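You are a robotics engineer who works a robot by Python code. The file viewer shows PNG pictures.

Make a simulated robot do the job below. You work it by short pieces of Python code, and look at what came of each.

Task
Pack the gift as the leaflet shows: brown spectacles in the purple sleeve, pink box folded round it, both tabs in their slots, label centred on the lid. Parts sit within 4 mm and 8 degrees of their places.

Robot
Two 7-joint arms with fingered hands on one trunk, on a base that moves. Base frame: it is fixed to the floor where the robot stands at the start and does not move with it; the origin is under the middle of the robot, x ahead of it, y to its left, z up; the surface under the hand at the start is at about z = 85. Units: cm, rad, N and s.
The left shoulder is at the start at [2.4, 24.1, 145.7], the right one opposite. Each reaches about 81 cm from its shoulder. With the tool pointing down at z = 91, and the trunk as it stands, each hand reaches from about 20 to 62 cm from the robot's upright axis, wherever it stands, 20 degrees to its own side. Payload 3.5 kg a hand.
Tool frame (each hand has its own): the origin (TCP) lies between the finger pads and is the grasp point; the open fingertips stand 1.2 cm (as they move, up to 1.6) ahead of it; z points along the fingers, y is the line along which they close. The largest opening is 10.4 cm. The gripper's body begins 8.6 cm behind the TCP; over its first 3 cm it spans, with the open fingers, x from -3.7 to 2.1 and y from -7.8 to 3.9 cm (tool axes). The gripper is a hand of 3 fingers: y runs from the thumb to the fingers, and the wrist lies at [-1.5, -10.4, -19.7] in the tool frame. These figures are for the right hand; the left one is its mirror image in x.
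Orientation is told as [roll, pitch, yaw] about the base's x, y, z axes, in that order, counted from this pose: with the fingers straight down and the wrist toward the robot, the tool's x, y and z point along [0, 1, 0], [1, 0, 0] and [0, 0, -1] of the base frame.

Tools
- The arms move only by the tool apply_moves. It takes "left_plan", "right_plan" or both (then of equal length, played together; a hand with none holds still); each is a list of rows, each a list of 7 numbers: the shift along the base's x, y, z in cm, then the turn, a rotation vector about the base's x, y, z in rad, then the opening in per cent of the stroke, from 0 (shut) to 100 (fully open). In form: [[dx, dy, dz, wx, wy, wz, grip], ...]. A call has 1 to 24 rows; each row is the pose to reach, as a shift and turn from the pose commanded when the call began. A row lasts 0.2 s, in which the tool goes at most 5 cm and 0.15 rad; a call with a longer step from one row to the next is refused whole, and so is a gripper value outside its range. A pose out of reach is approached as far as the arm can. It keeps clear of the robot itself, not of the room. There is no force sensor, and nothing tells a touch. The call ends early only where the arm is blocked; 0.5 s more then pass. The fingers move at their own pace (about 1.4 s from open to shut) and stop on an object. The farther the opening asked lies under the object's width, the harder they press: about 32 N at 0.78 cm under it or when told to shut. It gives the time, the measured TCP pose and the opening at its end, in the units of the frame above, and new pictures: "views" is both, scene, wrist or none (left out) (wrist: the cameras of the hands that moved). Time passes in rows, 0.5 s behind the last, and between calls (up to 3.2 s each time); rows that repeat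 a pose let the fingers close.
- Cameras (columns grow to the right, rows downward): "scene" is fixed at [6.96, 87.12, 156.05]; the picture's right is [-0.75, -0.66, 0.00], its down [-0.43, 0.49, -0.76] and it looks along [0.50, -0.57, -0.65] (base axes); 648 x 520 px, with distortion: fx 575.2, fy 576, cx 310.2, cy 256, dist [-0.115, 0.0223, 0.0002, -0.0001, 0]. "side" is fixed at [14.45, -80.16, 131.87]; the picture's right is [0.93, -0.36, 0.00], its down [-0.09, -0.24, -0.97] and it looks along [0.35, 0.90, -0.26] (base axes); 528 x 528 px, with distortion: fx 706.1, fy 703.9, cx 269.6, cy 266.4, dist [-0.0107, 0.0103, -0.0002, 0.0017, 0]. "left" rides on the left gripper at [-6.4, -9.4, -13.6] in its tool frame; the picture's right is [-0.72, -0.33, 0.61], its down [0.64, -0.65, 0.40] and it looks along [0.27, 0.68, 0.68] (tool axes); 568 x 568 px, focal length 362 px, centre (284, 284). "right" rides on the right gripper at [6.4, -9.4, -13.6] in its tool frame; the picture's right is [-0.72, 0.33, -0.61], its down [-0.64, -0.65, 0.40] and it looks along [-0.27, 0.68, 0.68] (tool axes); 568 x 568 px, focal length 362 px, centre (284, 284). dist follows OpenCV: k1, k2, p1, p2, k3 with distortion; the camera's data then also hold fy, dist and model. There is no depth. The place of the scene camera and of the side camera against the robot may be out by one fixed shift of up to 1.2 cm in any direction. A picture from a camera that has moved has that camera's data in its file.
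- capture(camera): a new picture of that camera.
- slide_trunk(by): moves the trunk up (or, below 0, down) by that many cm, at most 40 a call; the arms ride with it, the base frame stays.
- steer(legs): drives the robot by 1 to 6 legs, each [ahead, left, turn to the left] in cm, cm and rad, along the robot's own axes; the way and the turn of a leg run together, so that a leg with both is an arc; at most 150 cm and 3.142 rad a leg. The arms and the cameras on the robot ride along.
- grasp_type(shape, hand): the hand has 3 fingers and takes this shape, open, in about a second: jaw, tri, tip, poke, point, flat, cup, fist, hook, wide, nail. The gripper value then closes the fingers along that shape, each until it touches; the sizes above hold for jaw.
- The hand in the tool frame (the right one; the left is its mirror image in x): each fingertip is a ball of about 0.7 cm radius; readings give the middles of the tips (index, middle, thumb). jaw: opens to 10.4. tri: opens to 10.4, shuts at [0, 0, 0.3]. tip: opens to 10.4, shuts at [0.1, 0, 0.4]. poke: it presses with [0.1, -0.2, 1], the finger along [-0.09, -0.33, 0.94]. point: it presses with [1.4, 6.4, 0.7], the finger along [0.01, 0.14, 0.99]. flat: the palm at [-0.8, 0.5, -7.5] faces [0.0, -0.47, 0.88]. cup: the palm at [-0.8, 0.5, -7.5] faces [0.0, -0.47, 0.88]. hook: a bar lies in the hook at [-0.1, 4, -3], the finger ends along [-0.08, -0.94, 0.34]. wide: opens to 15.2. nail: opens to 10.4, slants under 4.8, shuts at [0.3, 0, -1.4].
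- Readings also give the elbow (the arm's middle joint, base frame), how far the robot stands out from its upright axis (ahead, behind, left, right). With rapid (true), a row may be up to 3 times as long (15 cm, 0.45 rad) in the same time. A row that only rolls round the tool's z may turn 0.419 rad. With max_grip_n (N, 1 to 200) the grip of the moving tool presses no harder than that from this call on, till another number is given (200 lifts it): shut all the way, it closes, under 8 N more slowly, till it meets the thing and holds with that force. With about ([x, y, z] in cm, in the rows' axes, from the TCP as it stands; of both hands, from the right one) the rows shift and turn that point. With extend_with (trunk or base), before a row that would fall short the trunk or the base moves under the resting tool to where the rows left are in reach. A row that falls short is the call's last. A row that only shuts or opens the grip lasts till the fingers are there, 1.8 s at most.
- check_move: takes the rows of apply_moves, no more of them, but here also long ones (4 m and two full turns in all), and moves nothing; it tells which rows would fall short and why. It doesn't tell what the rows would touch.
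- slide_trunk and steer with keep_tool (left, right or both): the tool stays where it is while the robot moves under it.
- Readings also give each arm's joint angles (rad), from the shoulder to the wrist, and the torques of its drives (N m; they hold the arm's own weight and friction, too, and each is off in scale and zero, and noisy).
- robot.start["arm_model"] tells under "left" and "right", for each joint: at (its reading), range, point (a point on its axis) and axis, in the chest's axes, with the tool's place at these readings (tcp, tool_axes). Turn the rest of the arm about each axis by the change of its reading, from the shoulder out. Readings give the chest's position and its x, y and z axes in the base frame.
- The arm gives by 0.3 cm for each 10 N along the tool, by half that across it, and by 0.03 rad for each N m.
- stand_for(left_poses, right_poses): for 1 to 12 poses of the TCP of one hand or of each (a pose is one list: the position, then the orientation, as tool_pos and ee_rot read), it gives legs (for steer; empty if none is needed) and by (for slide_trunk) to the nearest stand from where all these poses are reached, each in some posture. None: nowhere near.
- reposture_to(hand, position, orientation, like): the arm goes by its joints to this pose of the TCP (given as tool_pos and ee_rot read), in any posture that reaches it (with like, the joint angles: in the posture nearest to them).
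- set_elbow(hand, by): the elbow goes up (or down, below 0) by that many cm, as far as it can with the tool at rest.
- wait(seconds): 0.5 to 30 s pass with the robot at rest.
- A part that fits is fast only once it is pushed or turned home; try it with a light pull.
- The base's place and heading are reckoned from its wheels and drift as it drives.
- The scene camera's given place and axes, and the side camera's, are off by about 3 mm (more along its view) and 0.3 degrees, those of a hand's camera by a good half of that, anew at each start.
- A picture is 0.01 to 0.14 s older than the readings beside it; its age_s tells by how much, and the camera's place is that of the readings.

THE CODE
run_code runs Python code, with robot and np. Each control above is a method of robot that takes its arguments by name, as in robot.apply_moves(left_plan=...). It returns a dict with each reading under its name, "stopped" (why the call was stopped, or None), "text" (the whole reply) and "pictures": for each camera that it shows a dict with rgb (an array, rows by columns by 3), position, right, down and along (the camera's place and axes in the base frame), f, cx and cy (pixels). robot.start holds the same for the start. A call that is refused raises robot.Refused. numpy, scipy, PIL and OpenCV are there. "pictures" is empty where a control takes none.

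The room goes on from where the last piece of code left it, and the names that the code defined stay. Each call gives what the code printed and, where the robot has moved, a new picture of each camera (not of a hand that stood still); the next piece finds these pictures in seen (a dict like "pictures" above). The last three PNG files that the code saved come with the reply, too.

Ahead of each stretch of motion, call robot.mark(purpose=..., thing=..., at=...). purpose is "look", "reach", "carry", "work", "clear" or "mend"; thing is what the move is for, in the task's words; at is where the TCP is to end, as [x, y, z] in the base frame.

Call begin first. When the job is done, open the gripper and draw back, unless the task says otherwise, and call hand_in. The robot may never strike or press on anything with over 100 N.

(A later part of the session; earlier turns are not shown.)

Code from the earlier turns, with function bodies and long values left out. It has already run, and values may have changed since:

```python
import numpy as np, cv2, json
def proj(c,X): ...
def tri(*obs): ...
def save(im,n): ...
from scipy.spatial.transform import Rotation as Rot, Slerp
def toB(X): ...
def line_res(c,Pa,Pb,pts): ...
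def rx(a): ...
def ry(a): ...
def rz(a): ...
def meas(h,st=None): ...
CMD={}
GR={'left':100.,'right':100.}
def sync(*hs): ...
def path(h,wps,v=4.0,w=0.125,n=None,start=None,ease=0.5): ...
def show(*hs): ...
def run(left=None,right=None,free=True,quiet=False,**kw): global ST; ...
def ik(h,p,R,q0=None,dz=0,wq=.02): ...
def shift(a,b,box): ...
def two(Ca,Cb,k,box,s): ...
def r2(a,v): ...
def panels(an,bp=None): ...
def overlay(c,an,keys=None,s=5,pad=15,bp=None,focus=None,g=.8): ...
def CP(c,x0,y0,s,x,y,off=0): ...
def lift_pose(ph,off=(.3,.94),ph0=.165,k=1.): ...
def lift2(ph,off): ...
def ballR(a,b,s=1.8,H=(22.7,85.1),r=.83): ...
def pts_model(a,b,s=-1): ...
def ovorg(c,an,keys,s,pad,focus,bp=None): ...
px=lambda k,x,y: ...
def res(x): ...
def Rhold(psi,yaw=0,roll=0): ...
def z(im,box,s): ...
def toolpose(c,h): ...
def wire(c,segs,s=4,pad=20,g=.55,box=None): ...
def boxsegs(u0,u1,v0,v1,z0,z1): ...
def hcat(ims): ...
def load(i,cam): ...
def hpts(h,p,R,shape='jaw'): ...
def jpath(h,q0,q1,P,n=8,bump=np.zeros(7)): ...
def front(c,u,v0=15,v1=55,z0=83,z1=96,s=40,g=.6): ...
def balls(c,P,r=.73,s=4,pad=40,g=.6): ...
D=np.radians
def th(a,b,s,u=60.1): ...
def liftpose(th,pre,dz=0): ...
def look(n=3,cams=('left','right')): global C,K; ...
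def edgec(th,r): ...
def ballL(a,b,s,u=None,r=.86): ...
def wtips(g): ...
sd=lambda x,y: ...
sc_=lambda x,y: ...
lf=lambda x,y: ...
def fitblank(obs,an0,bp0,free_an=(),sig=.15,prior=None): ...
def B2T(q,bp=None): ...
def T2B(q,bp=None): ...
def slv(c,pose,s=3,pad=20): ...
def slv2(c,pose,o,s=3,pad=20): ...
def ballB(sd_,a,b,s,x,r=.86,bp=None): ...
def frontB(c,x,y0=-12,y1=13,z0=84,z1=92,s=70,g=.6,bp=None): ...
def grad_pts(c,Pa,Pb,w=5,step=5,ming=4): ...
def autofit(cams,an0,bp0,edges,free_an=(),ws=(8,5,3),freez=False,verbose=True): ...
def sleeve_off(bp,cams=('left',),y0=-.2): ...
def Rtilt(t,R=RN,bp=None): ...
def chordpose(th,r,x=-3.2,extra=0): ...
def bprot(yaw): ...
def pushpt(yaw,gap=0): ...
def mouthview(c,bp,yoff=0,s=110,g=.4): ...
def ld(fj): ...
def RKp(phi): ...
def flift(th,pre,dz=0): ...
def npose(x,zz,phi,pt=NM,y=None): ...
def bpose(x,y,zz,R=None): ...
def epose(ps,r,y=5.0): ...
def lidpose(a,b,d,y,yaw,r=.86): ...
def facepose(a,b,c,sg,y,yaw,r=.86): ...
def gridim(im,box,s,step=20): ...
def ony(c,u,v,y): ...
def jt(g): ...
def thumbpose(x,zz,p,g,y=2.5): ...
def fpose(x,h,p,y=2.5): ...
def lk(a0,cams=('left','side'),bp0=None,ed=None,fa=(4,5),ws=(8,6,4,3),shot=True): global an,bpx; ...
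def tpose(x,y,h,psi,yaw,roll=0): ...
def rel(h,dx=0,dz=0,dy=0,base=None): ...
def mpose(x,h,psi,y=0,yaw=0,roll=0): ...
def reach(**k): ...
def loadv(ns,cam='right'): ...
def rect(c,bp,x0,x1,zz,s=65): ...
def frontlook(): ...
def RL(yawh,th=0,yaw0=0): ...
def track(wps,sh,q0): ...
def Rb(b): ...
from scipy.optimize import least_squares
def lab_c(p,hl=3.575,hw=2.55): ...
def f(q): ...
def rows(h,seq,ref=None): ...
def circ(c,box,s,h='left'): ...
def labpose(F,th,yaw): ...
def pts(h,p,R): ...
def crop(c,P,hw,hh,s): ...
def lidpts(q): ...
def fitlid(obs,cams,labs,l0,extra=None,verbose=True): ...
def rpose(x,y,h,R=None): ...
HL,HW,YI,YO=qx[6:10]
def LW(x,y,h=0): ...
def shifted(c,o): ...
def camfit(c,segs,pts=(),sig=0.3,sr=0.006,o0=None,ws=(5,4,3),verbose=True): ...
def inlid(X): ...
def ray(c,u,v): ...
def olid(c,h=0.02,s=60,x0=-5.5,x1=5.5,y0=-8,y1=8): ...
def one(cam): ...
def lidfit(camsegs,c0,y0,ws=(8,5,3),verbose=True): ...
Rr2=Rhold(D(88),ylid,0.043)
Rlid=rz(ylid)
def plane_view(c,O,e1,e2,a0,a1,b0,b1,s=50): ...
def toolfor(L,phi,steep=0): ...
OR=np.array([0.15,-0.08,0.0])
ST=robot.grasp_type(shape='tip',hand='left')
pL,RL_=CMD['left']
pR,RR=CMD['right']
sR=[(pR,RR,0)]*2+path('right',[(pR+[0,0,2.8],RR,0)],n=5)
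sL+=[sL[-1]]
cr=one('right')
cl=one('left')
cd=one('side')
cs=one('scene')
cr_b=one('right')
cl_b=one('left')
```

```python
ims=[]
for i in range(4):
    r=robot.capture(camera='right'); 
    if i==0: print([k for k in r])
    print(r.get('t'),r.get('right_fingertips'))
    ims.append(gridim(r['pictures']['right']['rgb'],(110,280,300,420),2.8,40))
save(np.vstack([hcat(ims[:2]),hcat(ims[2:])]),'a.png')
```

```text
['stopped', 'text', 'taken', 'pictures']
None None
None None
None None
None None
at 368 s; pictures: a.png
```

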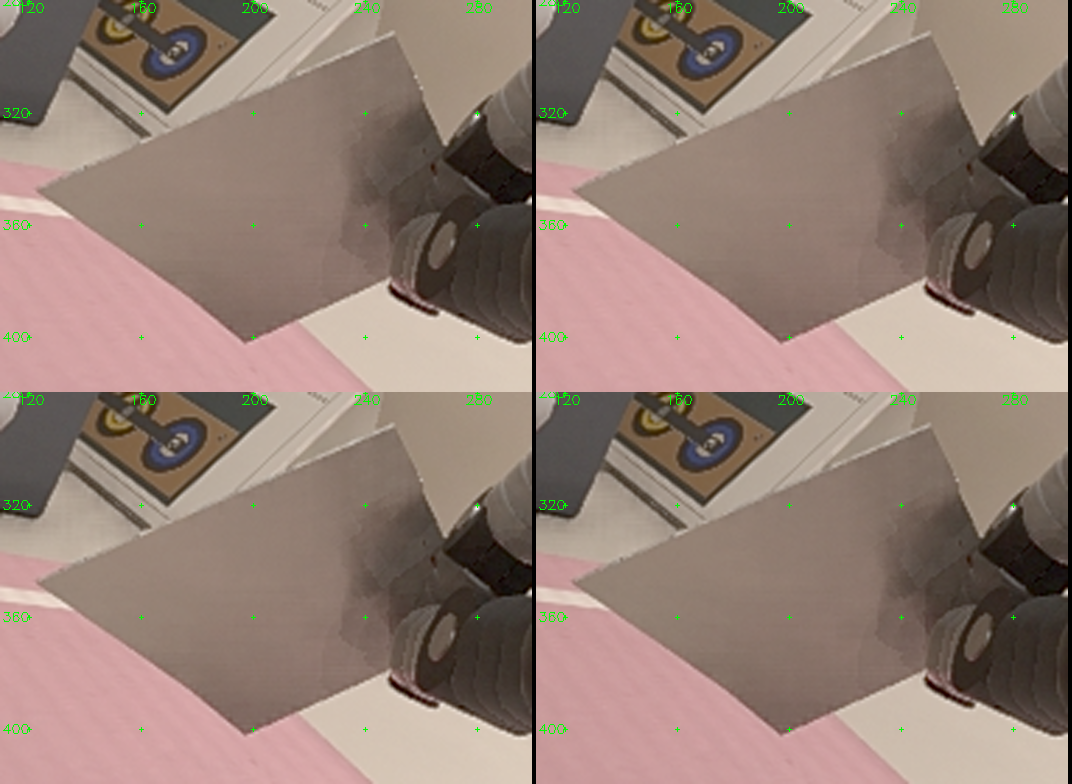

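```python
cr=one('right'); cl=one('left')
cr3=camfit(cr,[((-4,-YI),(3.5,-YI)),((-4,-YO),(3.5,-YO)),((-HL,-9),(-HL,5)),((HL,-9),(HL,-2)),((-4,YI),(0,YI))],o0=-OR)
cl3=camfit(cl,[((-HL,0),(-HL,6)),((-HL,7.6),(-HL,9.4)),((-4.3,YI),(4.3,YI)),((-4.3,YO),(4.3,YO)),((HL,-3),(HL,6)),((HL,7.6),(HL,9))])
Rp={'nr':(250.5,291.5),'nl':(122.3,347.7),'fl':(197.3,402)}
def f(q):
    C_=lab_c(q)
    return np.concatenate([proj(cr3,C_[k][None])[0]-Rp[k] for k in Rp]+[proj(cl3,C_['fl'][None])[0]-[314.7,299.7],line_res(cl3,C_['fl'],C_['nl'],np.array([[280,287.7]])),line_res(cl3,C_['fl'],C_['fr'],np.array([[297,337.]]))*.5])
q0=np.r_[LW(-1,-2.5,4),Rot.from_matrix(rz(-.6)@rx(-.8)).as_rotvec()]
s=least_squares(f,q0); print(s.fun.round(1)); C_=lab_c(s.x)
p,R=meas('right'); pt=p-OR
for k in C_: print(k,inlid(C_[k]).round(2),'tool',((C_[k]-pt)@R).round(2))
Lw=Rot.from_rotvec(s.x[3:]).as_matrix(); LTr=R.T@Lw; print(LTr.round(2))
Et=((C_['nl']+C_['fl'])/2-pt)@R
pinch=np.array([0.05,-0.25,0.33]); print('pinch in label frame',((pt+R@pinch-s.x[:3])@Lw).round(2))
for th in(35,42,50):
    Rt=Rlid@rx(-D(th))@LTr.T; P=LW(0,2.55,0)-Rt@Et+OR
    q,e=ik('right',P,Rt); print(th,inlid(P).round(1),'z',Rt[:,2].round(2),'y',Rt[:,1].round(2),q.round(2),round(e,2),'wrist',(P+Rt@[-1.5,-10.4,-19.7]).round(0),'cam',(P+Rt@[6.4,-9.4,-13.6]).round(0),
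      'thumb',[round(float(inlid(P+Rt@np.array(a))[2]-r),1) for a,r in(([-.2,-.9,.3],.75),([0,-2.1,-1.9],.95),([0,-4.2,-5.5],1.2),([0,-5.3,-8.5],2))])
```

```text
[-0.36   0.07   0.279 -0.006 -0.005 -0.002] [(12, 0.22), (12, -0.08), (6, 0.08), (12, -0.18), (12, -0.1)]
[ 0.119  0.008 -0.074 -0.001 -0.001  0.   ] [(12, -0.1), (12, 0.06), (12, -0.18), (12, 0.14), (12, 0.05), (12, -0.02)]
[ 0.4 -0.2 -0.3  0.   0.3 -0.   0.2 -0.  -0.5  0. ]
nl [-6.36 -3.03  4.45] tool [ 5.81 -4.14 -0.33]
fl [-0.08 -1.45  1.42] tool [ 0.79 -2.2   4.38]
fr [ 2.36 -3.77  5.25] tool [-1.3   0.87  0.88]
nr [-3.92 -5.35  8.29] tool [ 3.72 -1.07 -3.83]
[[-0.7   0.41  0.58]
 [ 0.27 -0.6   0.75]
 [ 0.66  0.69  0.31]]
pinch in label frame [ 1.96 -1.7  -0.22]
35 [ 2.  -1.4  2.5] z [ 0.68  0.72 -0.14] y [ 0.27 -0.07  0.96] [ 0.17 -0.04 -0.27  1.03  2.73 -1.   -2.47] 0.0 wrist [46. 14. 83.] cam [45. 24. 85.] thumb [0.8, -0.2, -1.9, -3.4]
42 [ 2.  -1.1  3. ] z [ 0.68  0.7  -0.23] y [0.27 0.05 0.96] [ 0.12 -0.01 -0.28  1.18  2.64 -0.85 -2.44] 0.0 wrist [46. 14. 86.] cam [45. 24. 86.] thumb [1.3, 0.4, -1.0, -2.2]
50 [ 2.  -0.6  3.5] z [ 0.68  0.66 -0.33] y [0.28 0.18 0.94] [ 0.09  0.03 -0.32  1.34  2.51 -0.68 -2.4 ] 0.0 wrist [46. 13. 88.] cam [45. 23. 88.] thumb [1.7, 1.1, 0.1, -0.8]
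at 370 s; pictures: none, as the robot has not moved
```

```python
sync()
nT=np.array([0.26,-0.96,-0.1]); nT/=np.linalg.norm(nT)
a0=np.array([0,0,1.])-nT*nT[2]; a0/=np.linalg.norm(a0)
def Mof(psi):
    a=Rot.from_rotvec(nT*D(psi)).apply(a0); return np.c_[a,np.cross(nT,a),nT]
OLf=np.array([-0.1,0,0.05])   # left arm's readings against the mean frame
Gp=s.x[:3]+Lw@np.array([-2.78,0,0]); Lc=s.x.copy()
def seg_pts(h,p,R,g):
    sg=1 if h=='right' else -1; o=5.2*g/100
    Q=[([0,.7+o,.35],.75),([0,1.9+o*.9,-1.2],.9),([0,3.3+o*.6,-3.6],1),([0,3,-8.5],1.3),([-1.3*sg,3,-8.5],1.3),([-1.3*sg,3,-4],1),([0,-.7-o,.25],.75),([0,-2.1-o*.8,-1.9],1),([0,-4.2-o*.4,-5.5],1.2),([0,-5.3,-8.5],2),
       ([0,0,-10.5],2.8),([-.7*sg,-4,-14],3),([-1.5*sg,-10.4,-19.7],4.5),([6.4*sg,-9.4,-13.6],2.2),([5.7*sg,-10.8,-15.5],2.2)]
    return p+np.array([q for q,r in Q])@R.T,np.array([r for q,r in Q])
def clear(a,b):
    A,ra=seg_pts('left',*a); B,rb=seg_pts('right',*b); d=np.linalg.norm(A[:,None]-B[None],axis=2)-ra[:,None]-rb[None]
    i=np.unravel_index(d.argmin(),d.shape); return round(float(d.min()),1),int(i[0]),int(i[1])
for psi in(0,15,25):
    M=Mof(psi); Rg=Lw@M.T; pg=Gp+OLf-Rg@np.array([-0.08,-0.1,0.33])
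    q,e=ik('left',pg,Rg)
    Rf=Rlid@ry(D(25))@M.T; pf=LW(-2.2,0,2.1)-Rf@np.array([-0.08,-0.1,0.33]); q2,e2=ik('left',pf,Rf)
    print(psi,pg.round(1),Rg[:,2].round(2),Rg[:,1].round(2),q.round(2),round(e,2),clear((pg,Rg,20),(*CMD['right'],0)),clear((pg-2.8*Rg[:,2],Rg,22),(*CMD['right'],0)),'| fin',q2.round(2),round(e2,2),(pf+Rf@[1.5,-10.4,-19.7]).round(0),
          clear((pf,Rf,0),(rpose(2.6,0,.9),Rr2,18)))
```

```text
0 [54.4 26.  94.7] [ 0.87  0.11 -0.47] [-0.02 -0.97 -0.25] [ 0.78  0.36 -1.47  2.07 -0.12 -1.17 -0.39] 0.0 (1.9, 0, 7) (3.0, 4, 13) | fin [ 1.25  0.27 -1.77  1.85  0.69 -1.28 -1.24] 0.0 [ 45.  32. 110.] (3.7, 6, 1)
15 [54.4 26.1 94.6] [ 0.96 -0.02 -0.26] [-0.09 -0.97 -0.25] [ 0.67  0.45 -1.48  2.05 -0.41 -0.93 -0.44] 0.0 (2.1, 0, 7) (4.0, 0, 8) | fin [ 1.31  0.42 -1.83  1.92  0.72 -0.99 -1.44] 0.0 [ 46.  36. 109.] (3.7, 6, 1)
25 [54.3 26.1 94.6] [ 0.99 -0.11 -0.12] [-0.14 -0.96 -0.25] [ 0.6   0.49 -1.46  2.   -0.63 -0.74 -0.42] 0.0 (2.2, 0, 7) (4.3, 0, 8) | fin [ 1.36  0.49 -1.9   1.92  0.8  -0.77 -1.62] 0.0 [ 48.  39. 109.] (3.7, 6, 1)
at 370 s; pictures: none, as the robot has not moved
```

```python
M=Mof(10); Rg=Lw@M.T; pinL=np.array([-0.08,-0.1,0.33]); pg=Gp+OLf-Rg@pinL; pre=pg-2.7*Rg[:,2]
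pL,RL_=CMD['left']; sl=Slerp([0,1],Rot.from_matrix([RL_,Rg]))
sL=path('left',[([51.6,30.3,96.6],sl(.65).as_matrix(),52),(pre,Rg,22)],v=1.5,n=11)
def dlab(P):
    q=(P-Lc[:3])@Lw; return np.linalg.norm(np.r_[np.maximum(np.abs(q[:2])-[3.575,2.55],0),q[2]])
print([round(min(dlab(a)-r for a,r in zip(*seg_pts('left',*w))),1) for w in sL]); print([clear(w,(*CMD['right'],0))[0] for w in sL])
assert reach(left=sL+[(pg,Rg,20)])
robot.mark(purpose='mend',thing='label',at=toB(pg).tolist())
run(left=sL)
cr=one('right'); cl=one('left')
save(circ(cr,(0,230,300,480),3.5,'left'),'a.png')
save(circ(cl,(240,260,420,440),5.5,'left'),'b.png')
```

```text
[np.float64(3.2), np.float64(2.7), np.float64(2.4), np.float64(2.2), np.float64(2.1), np.float64(1.9), np.float64(1.7), np.float64(1.6), np.float64(1.7), np.float64(1.8), np.float64(1.9)]
[7.1, 7.2, 7.1, 6.9, 6.7, 6.4, 6.0, 5.5, 4.9, 4.3, 3.6]
left tcp [51.97 26.03 95.72] rpy [ 1.216  0.249 -1.635] err [0.13 0.03 0.19] [0.001 0.    0.002] w 2.67 tip
   tips [[52.26, 24.23, 94.98], [47.86, 26.1, 98.25], [52.45, 28.05, 96.09]] tool [[-0.12, 1.9, 0.47], [0.92, -0.44, -4.72], [-0.02, -2.08, 0.38]]
   q [0.702, 0.417, -1.522, 2.145, -0.339, -1.108, -0.424] tq [8.62, -0.07, 2.76, 3.99, -0.77, 0.68, -0.03] elbow [ 35.  64. 104.]
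t 375.1 chest [ 15.6  29.6 127.7] stopped None
at 375 s; pictures: scene, left, side, a.png, b.png
```

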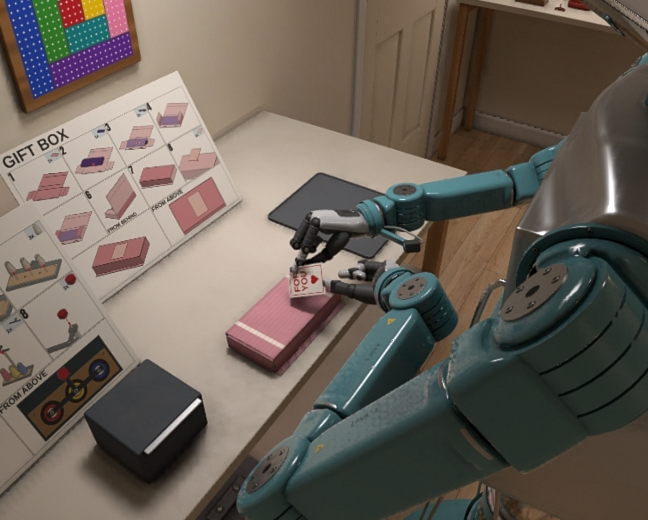

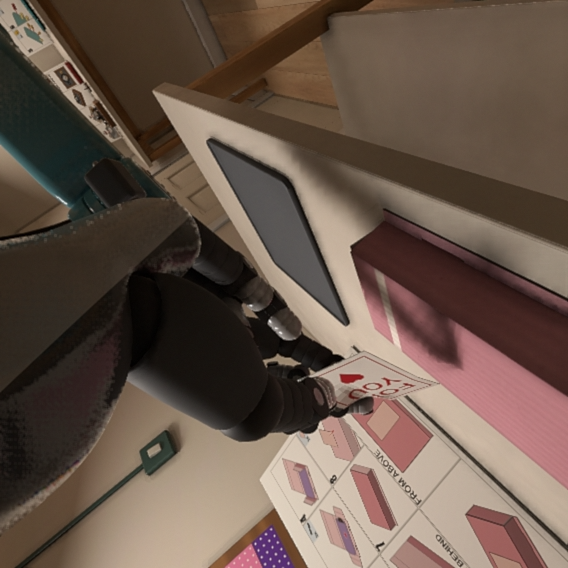

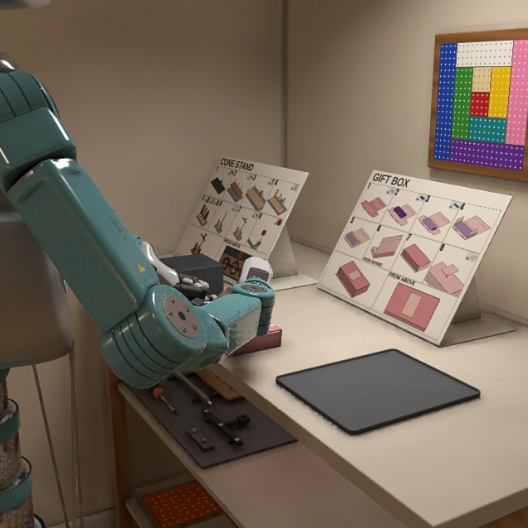

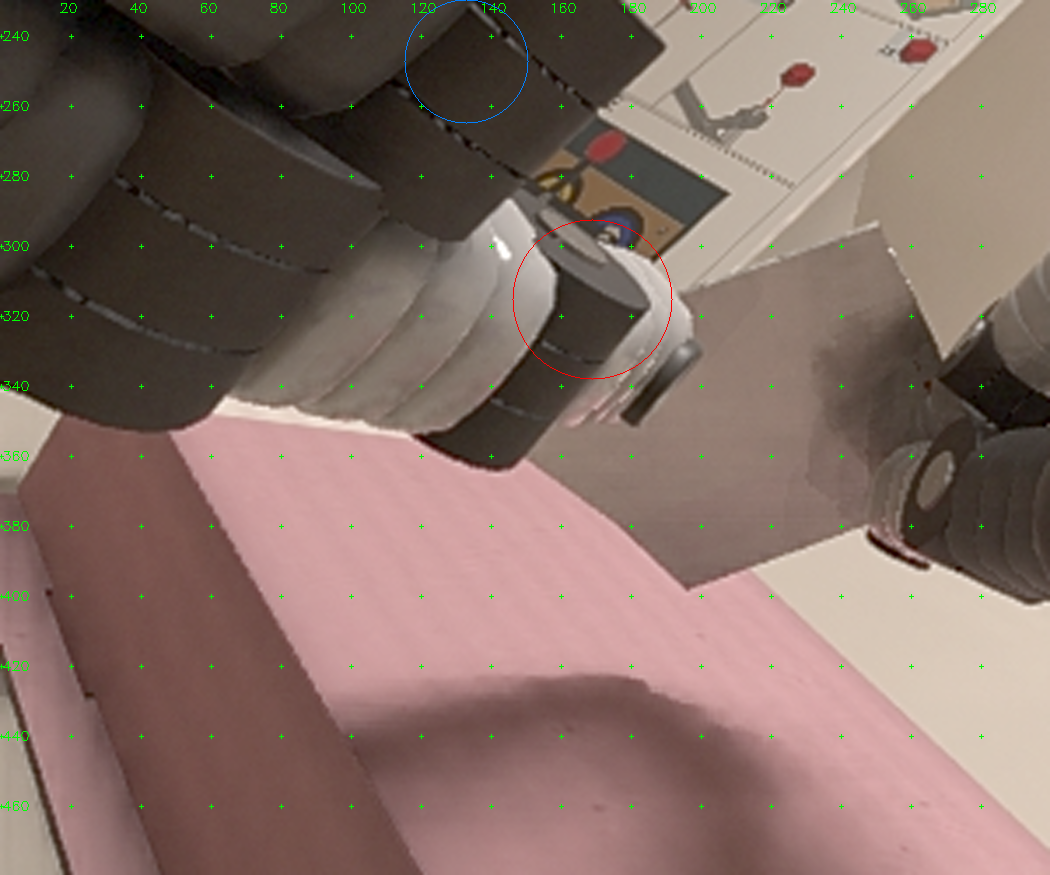

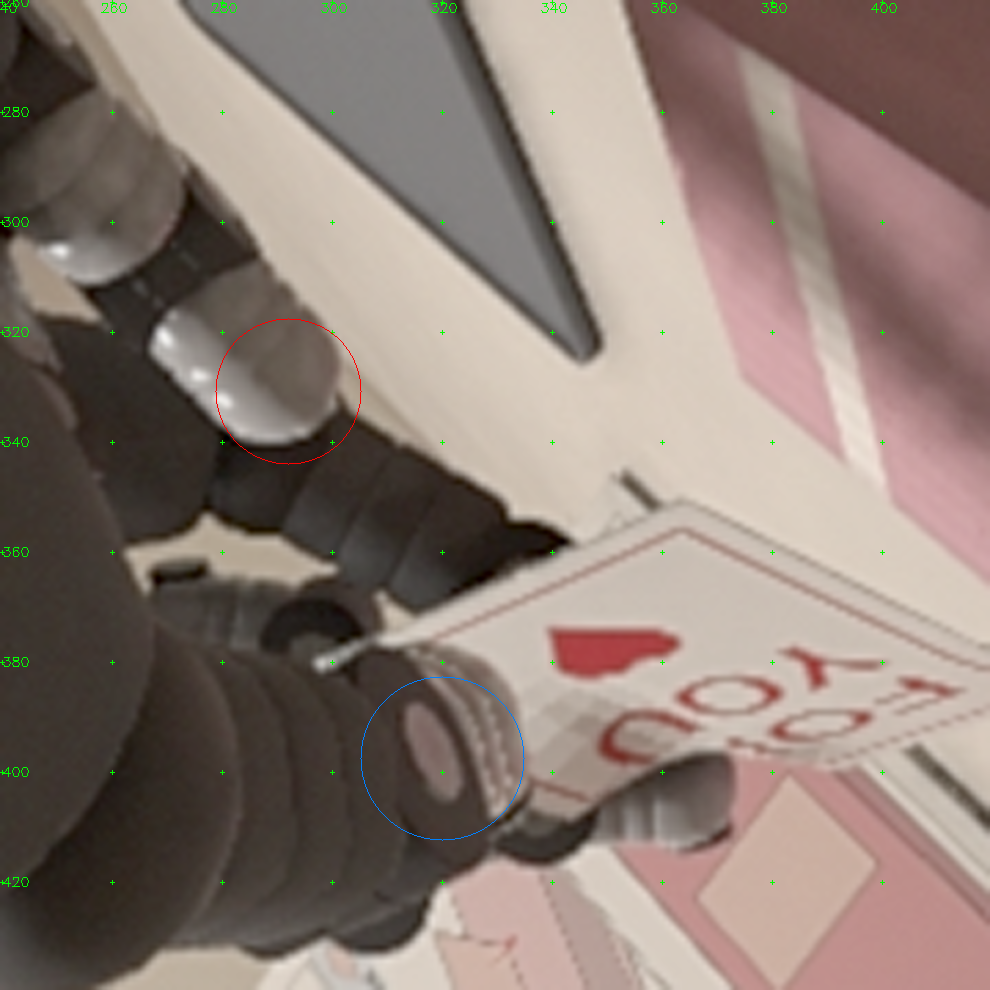

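```python
cs=one('scene'); cl=one('left'); cr=one('right')
save(gridim(cs['rgb'],(280,250,380,320),10,10),'a.png'); save(gridim(cl['rgb'],(280,330,460,430),6,10),'b.png'); save(gridim(cr['rgb'],(170,280,290,410),7,10),'c.png')
```

```text
at 375 s; pictures: a.png, b.png, c.png
```

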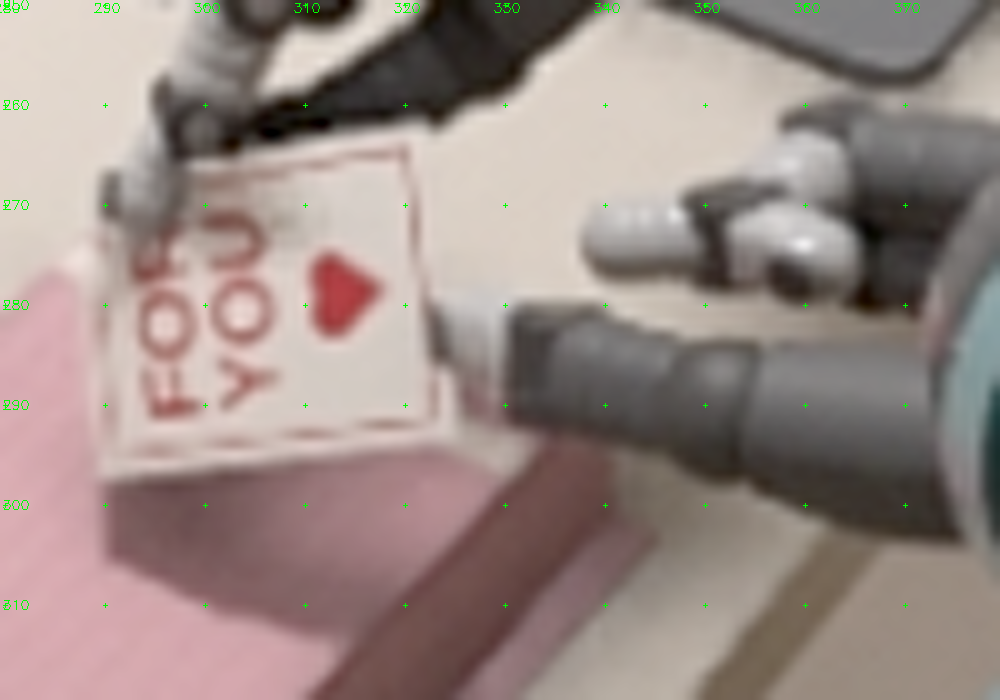

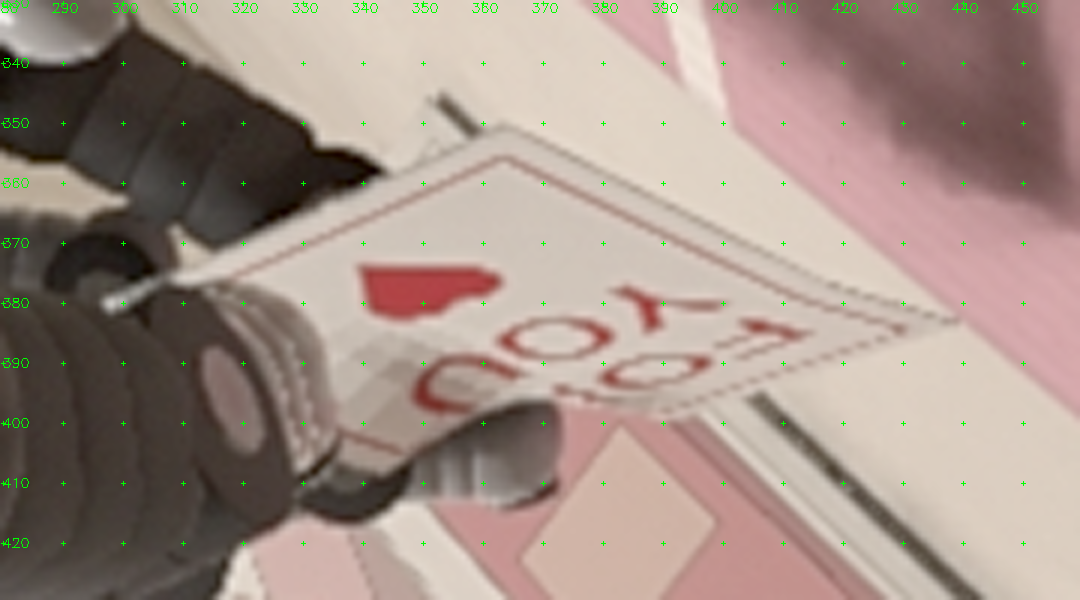

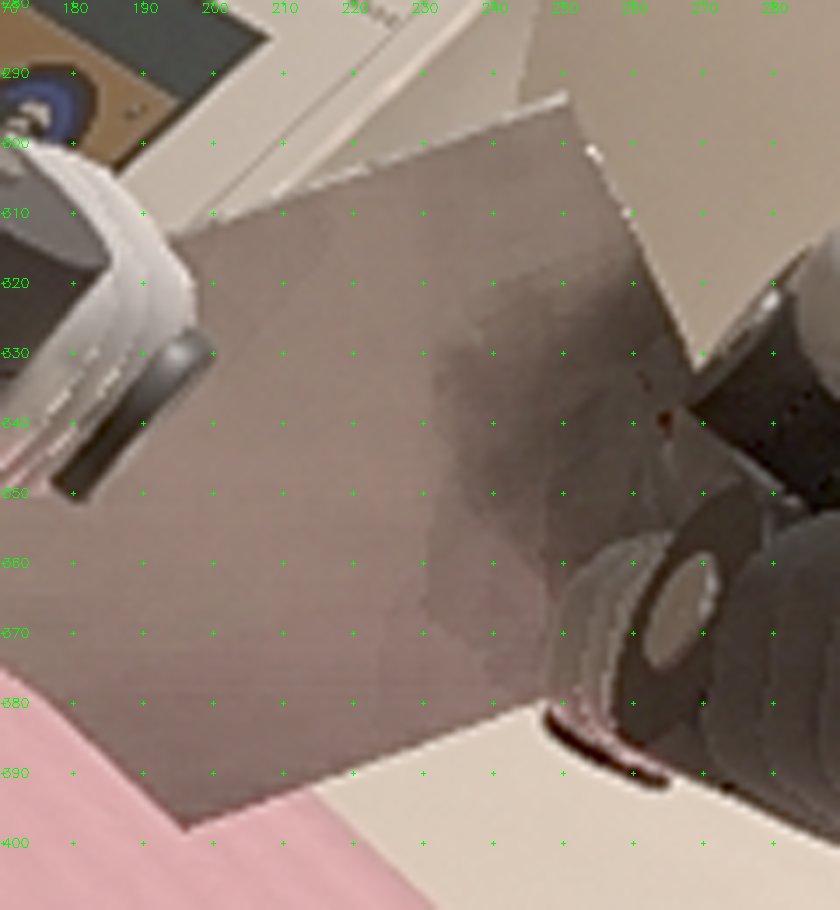

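```python
cr3=shifted(cr,np.r_[-0.36,0.07,0.279,-0.006,-0.005,-0.002]); cs3=shifted(cs,np.r_[0.077,-0.05,-0.046,0,0,0]); cl3=shifted(cl,np.r_[0.1,0,-0.05,0,0,0])
p,R=meas('left'); pt=p-OLf; E={}
for k,o in(('nl',[(cl3,363.3,350),(cs3,325.5,293.7)]),('fl',[(cl3,440,383),(cs3,289.5,297.7),(cr3,196,398.3)]),('nr',[(cr3,250.8,292.7),(cs3,322,261.7)]),('nr+',[(cr3,250.8,292.7),(cs3,322,261.7),(cl3,297,380.5)])):
    t=tri(*o); E[k]=t[0]; print(k,inlid(t[0]).round(2),t[1],'tool',((t[0]-pt)@R).round(2))
a=E['fl']-E['nl']; a/=np.linalg.norm(a); Gp2=(E['nl']+E['nr'])/2+0.85*a
print('grip pt in tool',((Gp2-pt)@R).round(2), 'a',(a@R).round(2),'b',((E['nl']-E['nr'])@R/5.1).round(2))
```

```text
nl [-6.17 -2.85  4.57] [0.04, 0.04] tool [-2.48 -0.72  1.9 ]
fl [-0.14 -1.32  1.53] [0.04, 0.04, 0.03] tool [-3.57 -1.65  8.67]
nr [-3.8  -5.32  8.27] [0.06, 0.06] tool [2.28 0.68 2.74]
nr+ [-3.79 -5.38  8.12] [0.15, 0.14, 0.22] tool [2.16 0.78 2.81]
grip pt in tool [-0.23 -0.13  3.15] a [-0.16 -0.13  0.98] b [-0.93 -0.27 -0.17]
at 375 s; pictures: none, as the robot has not moved
```

```python
sync('left'); p,R=CMD['left']
pg2=p+R@np.array([-0.15,-0.03,2.8])
sL=path('left',[(pg2,R,12)],v=1.0)
robot.mark(purpose='mend',thing='label',at=toB(pg2).tolist())
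run(left=sL+[(pg2,R,0)]*3,max_grip_n=5)
print(ST['right_fingertips'])
cr=one('right'); cl=one('left'); cs=one('scene')
save(circ(cr,(60,230,320,450),4,'left'),'a.png')
save(circ(cl,(240,260,450,440),5,'left'),'b.png')
save(gridim(cs['rgb'],(270,245,380,320),9,10),'c.png')
```

```text
left tcp [54.58 26.16 94.45] rpy [ 1.217  0.251 -1.637] err [ 0.02 -0.01 -0.2 ] [ 0.002 -0.001 -0.002] w 0.01 tip
   tips [[54.87, 25.96, 94.09], [49.94, 26.13, 97.14], [54.94, 27.07, 94.56]] tool [[-0.18, 0.26, 0.39], [0.92, -0.34, -5.28], [-0.02, -0.93, 0.32]]
   q [0.724, 0.421, -1.501, 2.056, -0.309, -1.016, -0.41] tq [8.83, -0.56, 3.03, 3.82, -0.8, 0.43, 0.01] elbow [ 35.  63. 105.]
t 377.8 chest [ 15.6  29.6 127.7] stopped None
[[0.17, 0.3, 0.39], [-0.86, -0.24, -5.98], [0.06, -0.74, 0.26]]
at 378 s; pictures: scene, left, side, a.png, b.png, c.png
```

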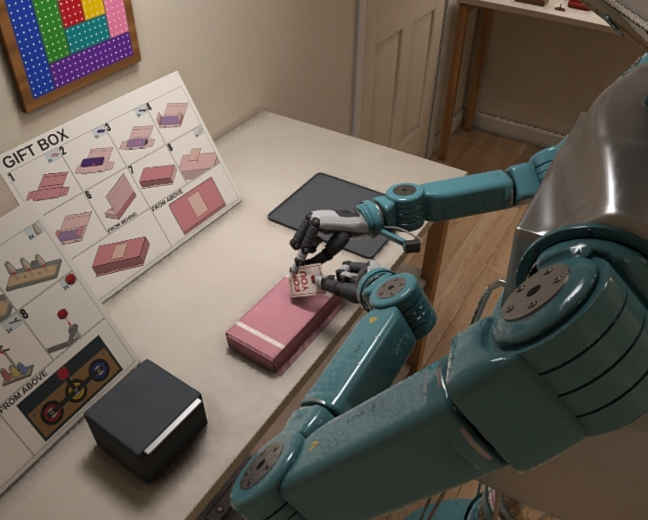

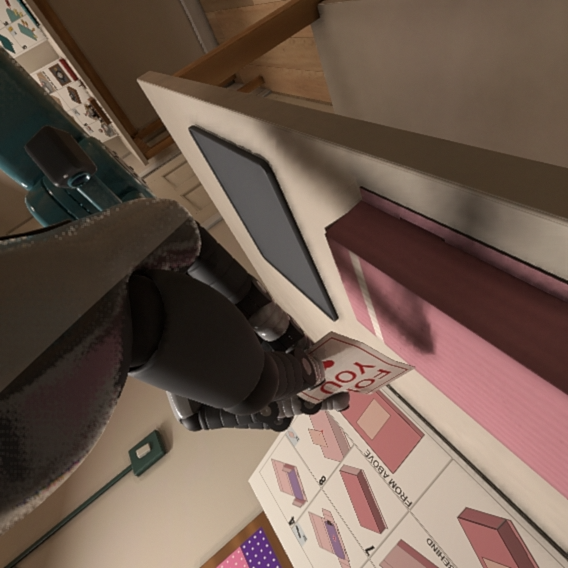

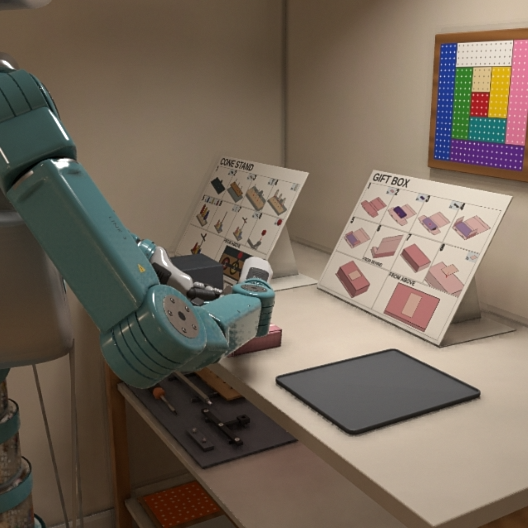

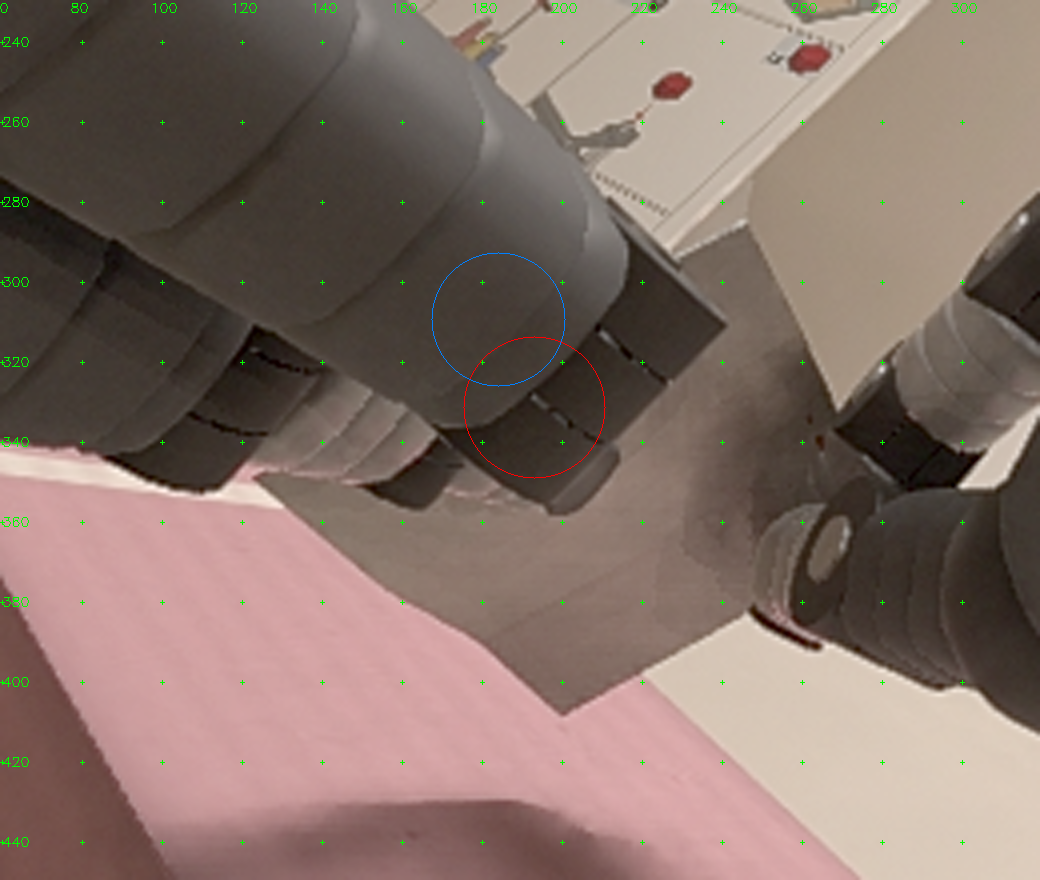

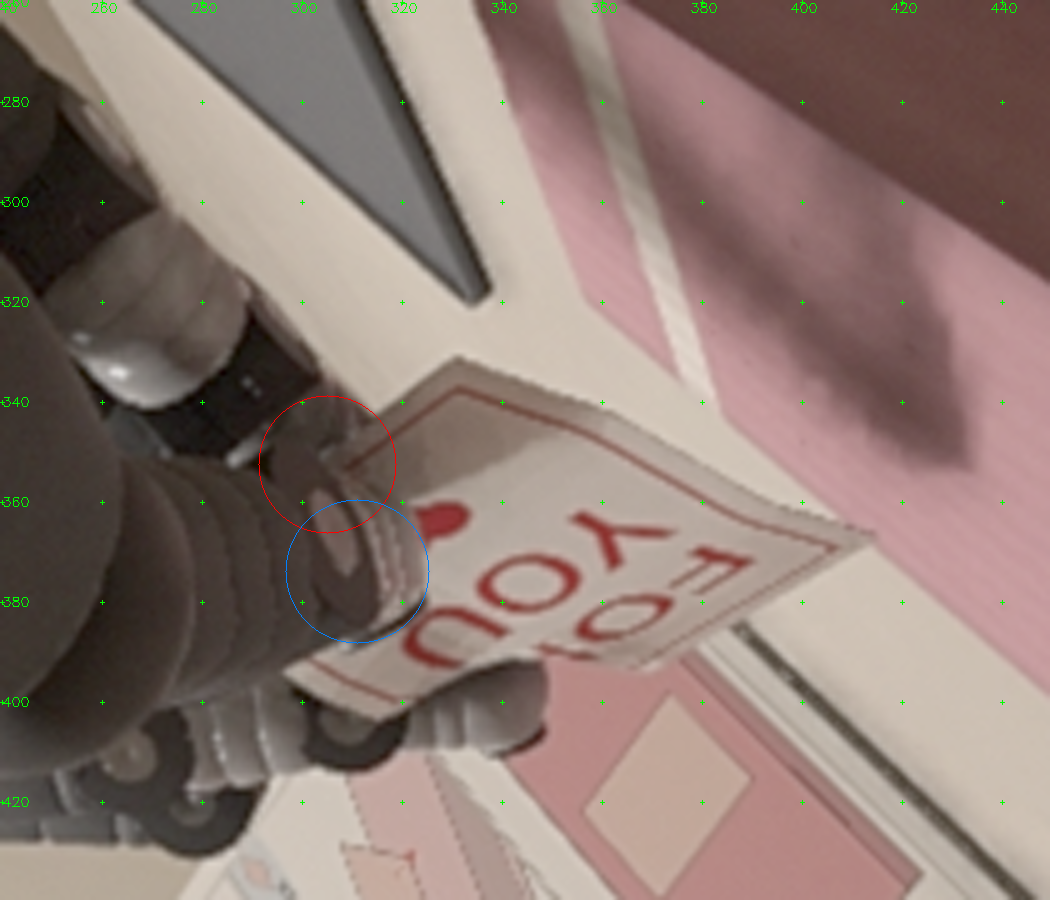

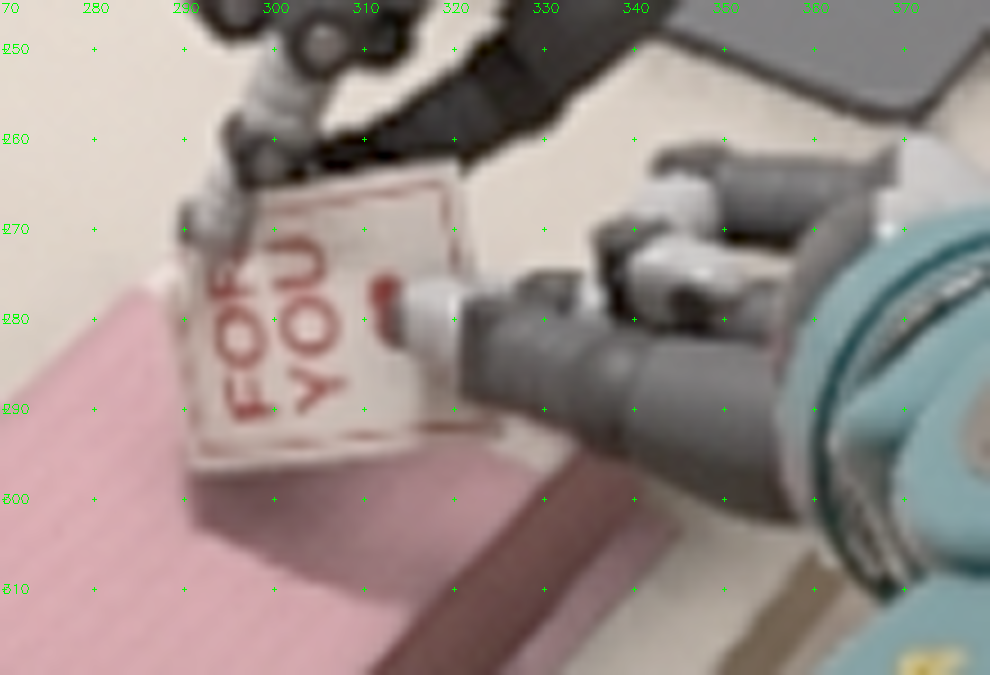

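```python
sync(); pR,RR=CMD['right']
off=Rlid@np.array([0.45,-0.55,0.7])*3.0
sl=Slerp([0,1],Rot.from_matrix([RR,Rr2]))
sR=[(pR,RR,18)]+path('right',[(pR+off,sl(.12).as_matrix(),18)],start=(pR,RR,18),v=.9)
print([clear((*CMD['left'],0),w) for w in sR])
assert reach(right=sR)
robot.mark(purpose='clear',thing='label',at=toB(pR+off).tolist())
run(right=sR)
print(ST['left_fingertips'])
cl=one('left'); cs=one('scene'); cr=one('right')
save(gridim(cr['rgb'],(60,270,320,490),4,20),'a.png')
save(gridim(cl['rgb'],(260,290,450,440),5.5,10),'b.png')
save(gridim(cs['rgb'],(270,245,380,320),9,10),'c.png')
```

```text
[(2.1, 0, 7), (2.5, 0, 7), (3.1, 0, 7), (3.9, 0, 7), (4.5, 0, 7)]
right tcp [61.19 24.25 96.09] rpy [ 0.315 -0.731  0.789] err [-0.1   0.05  0.05] [ 0.003  0.006 -0.002] w 2.01 tip
   tips [[62.14, 25.44, 97.03], [60.56, 20.32, 99.02], [59.95, 23.46, 94.58]] tool [[0.06, 1.76, 0.35], [-0.86, -0.45, -4.84], [0.26, -2.07, 0.26]]
   q [0.674, 0.75, -1.063, 1.682, 2.381, -0.239, -1.299] tq [11.57, 4.44, 6.69, 2.81, 0.31, 0.51, -0.07] elbow [ 32. -13. 108.]
t 381.1 chest [ 15.6  29.6 127.7] stopped None
[[-0.23, 0.25, 0.37], [0.92, -0.35, -5.74], [-0.01, -0.8, 0.22]]
at 381 s; pictures: scene, right, side, a.png, b.png, c.png
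```

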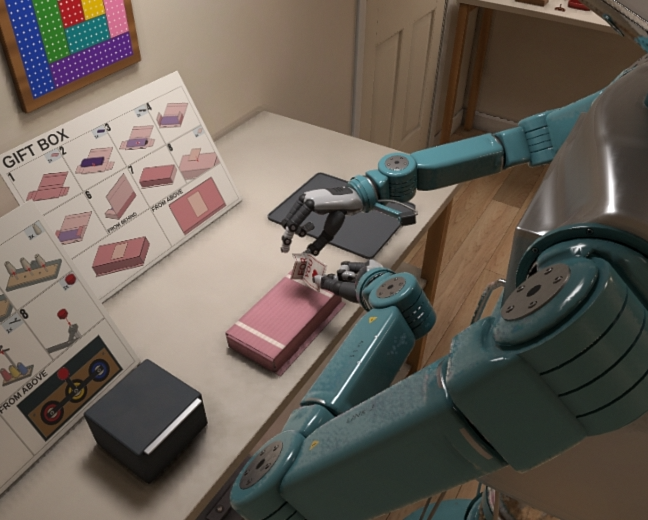

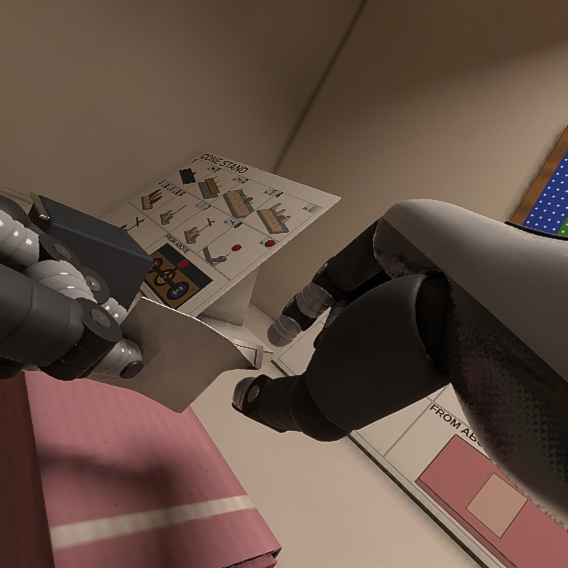

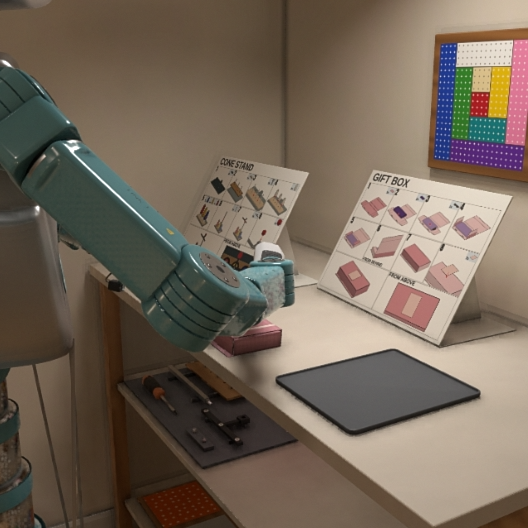

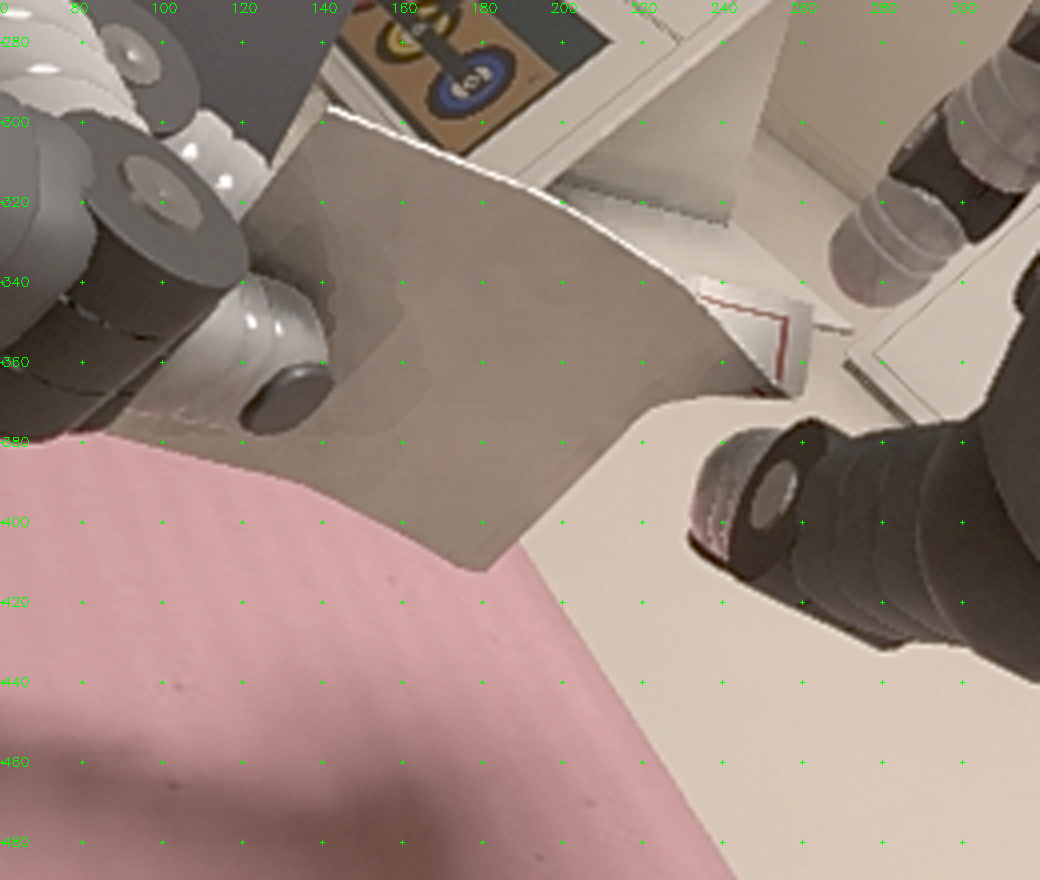

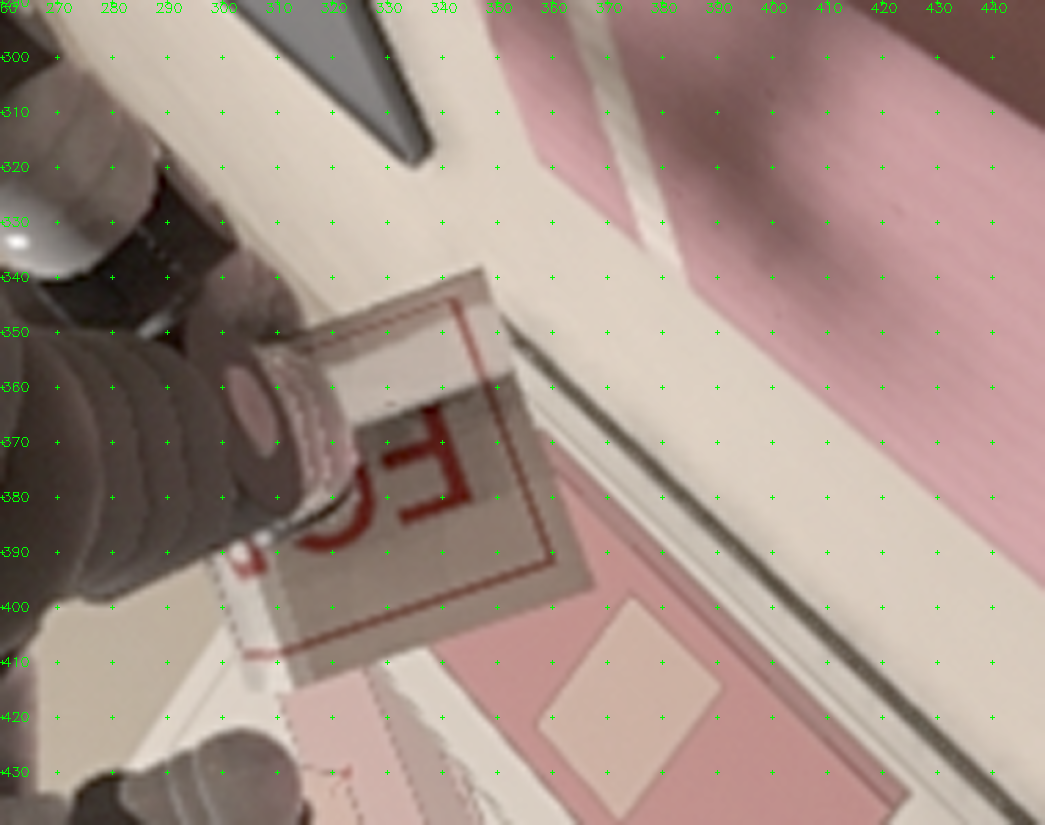

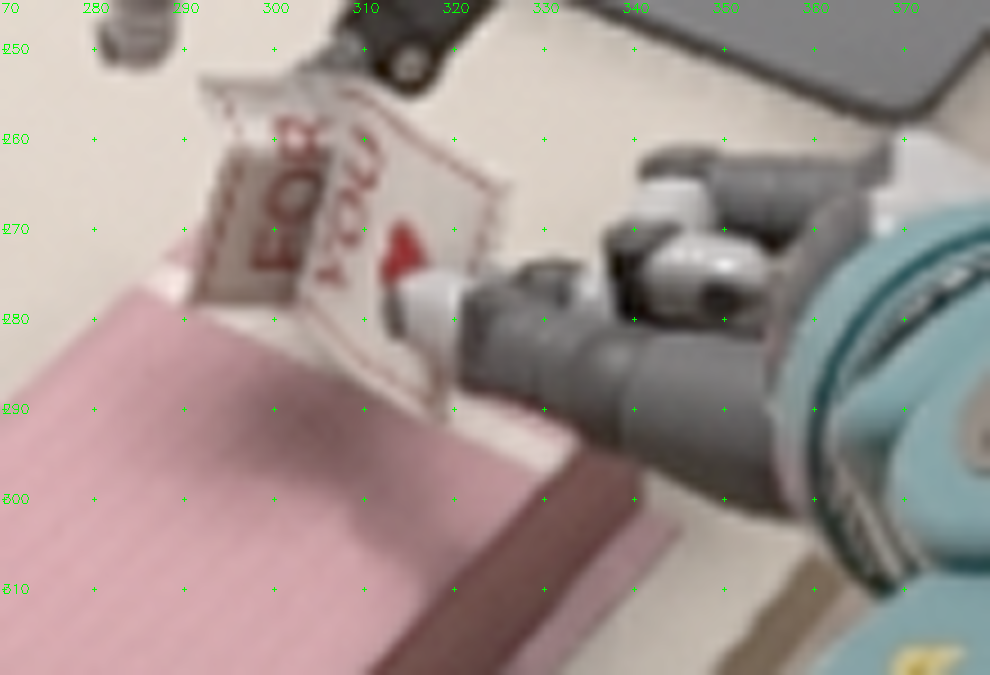

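```python
cl=one('left'); cs=one('scene'); cr=one('right')
cr3=shifted(cr,np.r_[-0.36,0.07,0.279,-0.006,-0.005,-0.002]); cs3=shifted(cs,np.r_[0.077,-0.05,-0.046,0,0,0]); cl3=shifted(cl,np.r_[0.1,0,-0.05,0,0,0])
pR,RR=meas('right'); pL,RL_=meas('left')
for k,o in(('nl',[(cl3,347.3,338.3),(cs3,319,291.5)]),('fl',[(cl3,367.7,396.7),(cs3,290.5,278.5),(cr3,180,412.5)]),('nr',[(cr3,141,295.5),(cs3,326.5,265.5)]),('fr',[(cr3,262,345),(cs3,291.5,253)]),('fr3',[(cr3,262,345),(cs3,291.5,253),(cl3,304,416)]),
           ('fk',[(cr3,259,369),(cs3,295,261)]),('fk2',[(cr3,222,371),(cs3,295,261)]),('rk',[(cr3,233,340),(cs3,306,253)])):
    t=tri(*o); E[k]=t[0]; print(k,inlid(t[0]).round(2),t[1],'Rtool',((t[0]-pR+OR)@RR).round(2),'Ltool',((t[0]-pL+OLf)@RL_).round(2))
save(gridim(cr['rgb'],(200,310,310,430),9,10),'a.png')
save(gridim(cl['rgb'],(240,370,340,470),9,10),'b.png')
save(gridim(cs['rgb'],(275,230,335,295),15,10),'c.png')
```

```text
nl [-4.6  -3.18  3.83] [0.11, 0.11] Rtool [ 5.77 -4.52  3.09] Ltool [-2.34 -0.45  0.73]
fl [ 0.93 -3.22  3.51] [0.81, 0.29, 1.0] Rtool [ 1.05 -1.95  4.44] Ltool [-0.76 -0.54  6.04]
nr [-5.   -4.77  8.5 ] [0.02, 0.02] Rtool [ 6.39 -2.48 -1.38] Ltool [ 2.17 -0.05 -1.28]
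fr [ 1.87 -4.86  7.82] [0.0, 0.0] Rtool [0.45 0.51 0.47] Ltool [ 3.87 -0.05  5.4 ]
fr3 [ 1.89 -4.85  7.77] [0.04, 0.03, 0.06] Rtool [0.42 0.49 0.51] Ltool [ 3.84 -0.04  5.44]
fk [ 1.66 -5.27  6.46] [0.45, 0.45] Rtool [ 0.1  -0.73  1.11] Ltool [2.67 0.7  5.64]
fk2 [ 0.87 -4.69  6.2 ] [0.41, 0.41] Rtool [ 0.98 -0.98  1.52] Ltool [2.03 0.23 5.02]
rk [-0.56 -5.65  8.15] [0.21, 0.21] Rtool [ 2.16 -0.93 -0.8 ] Ltool [3.55 0.72 2.97]
at 381 s; pictures: a.png, b.png, c.png
```

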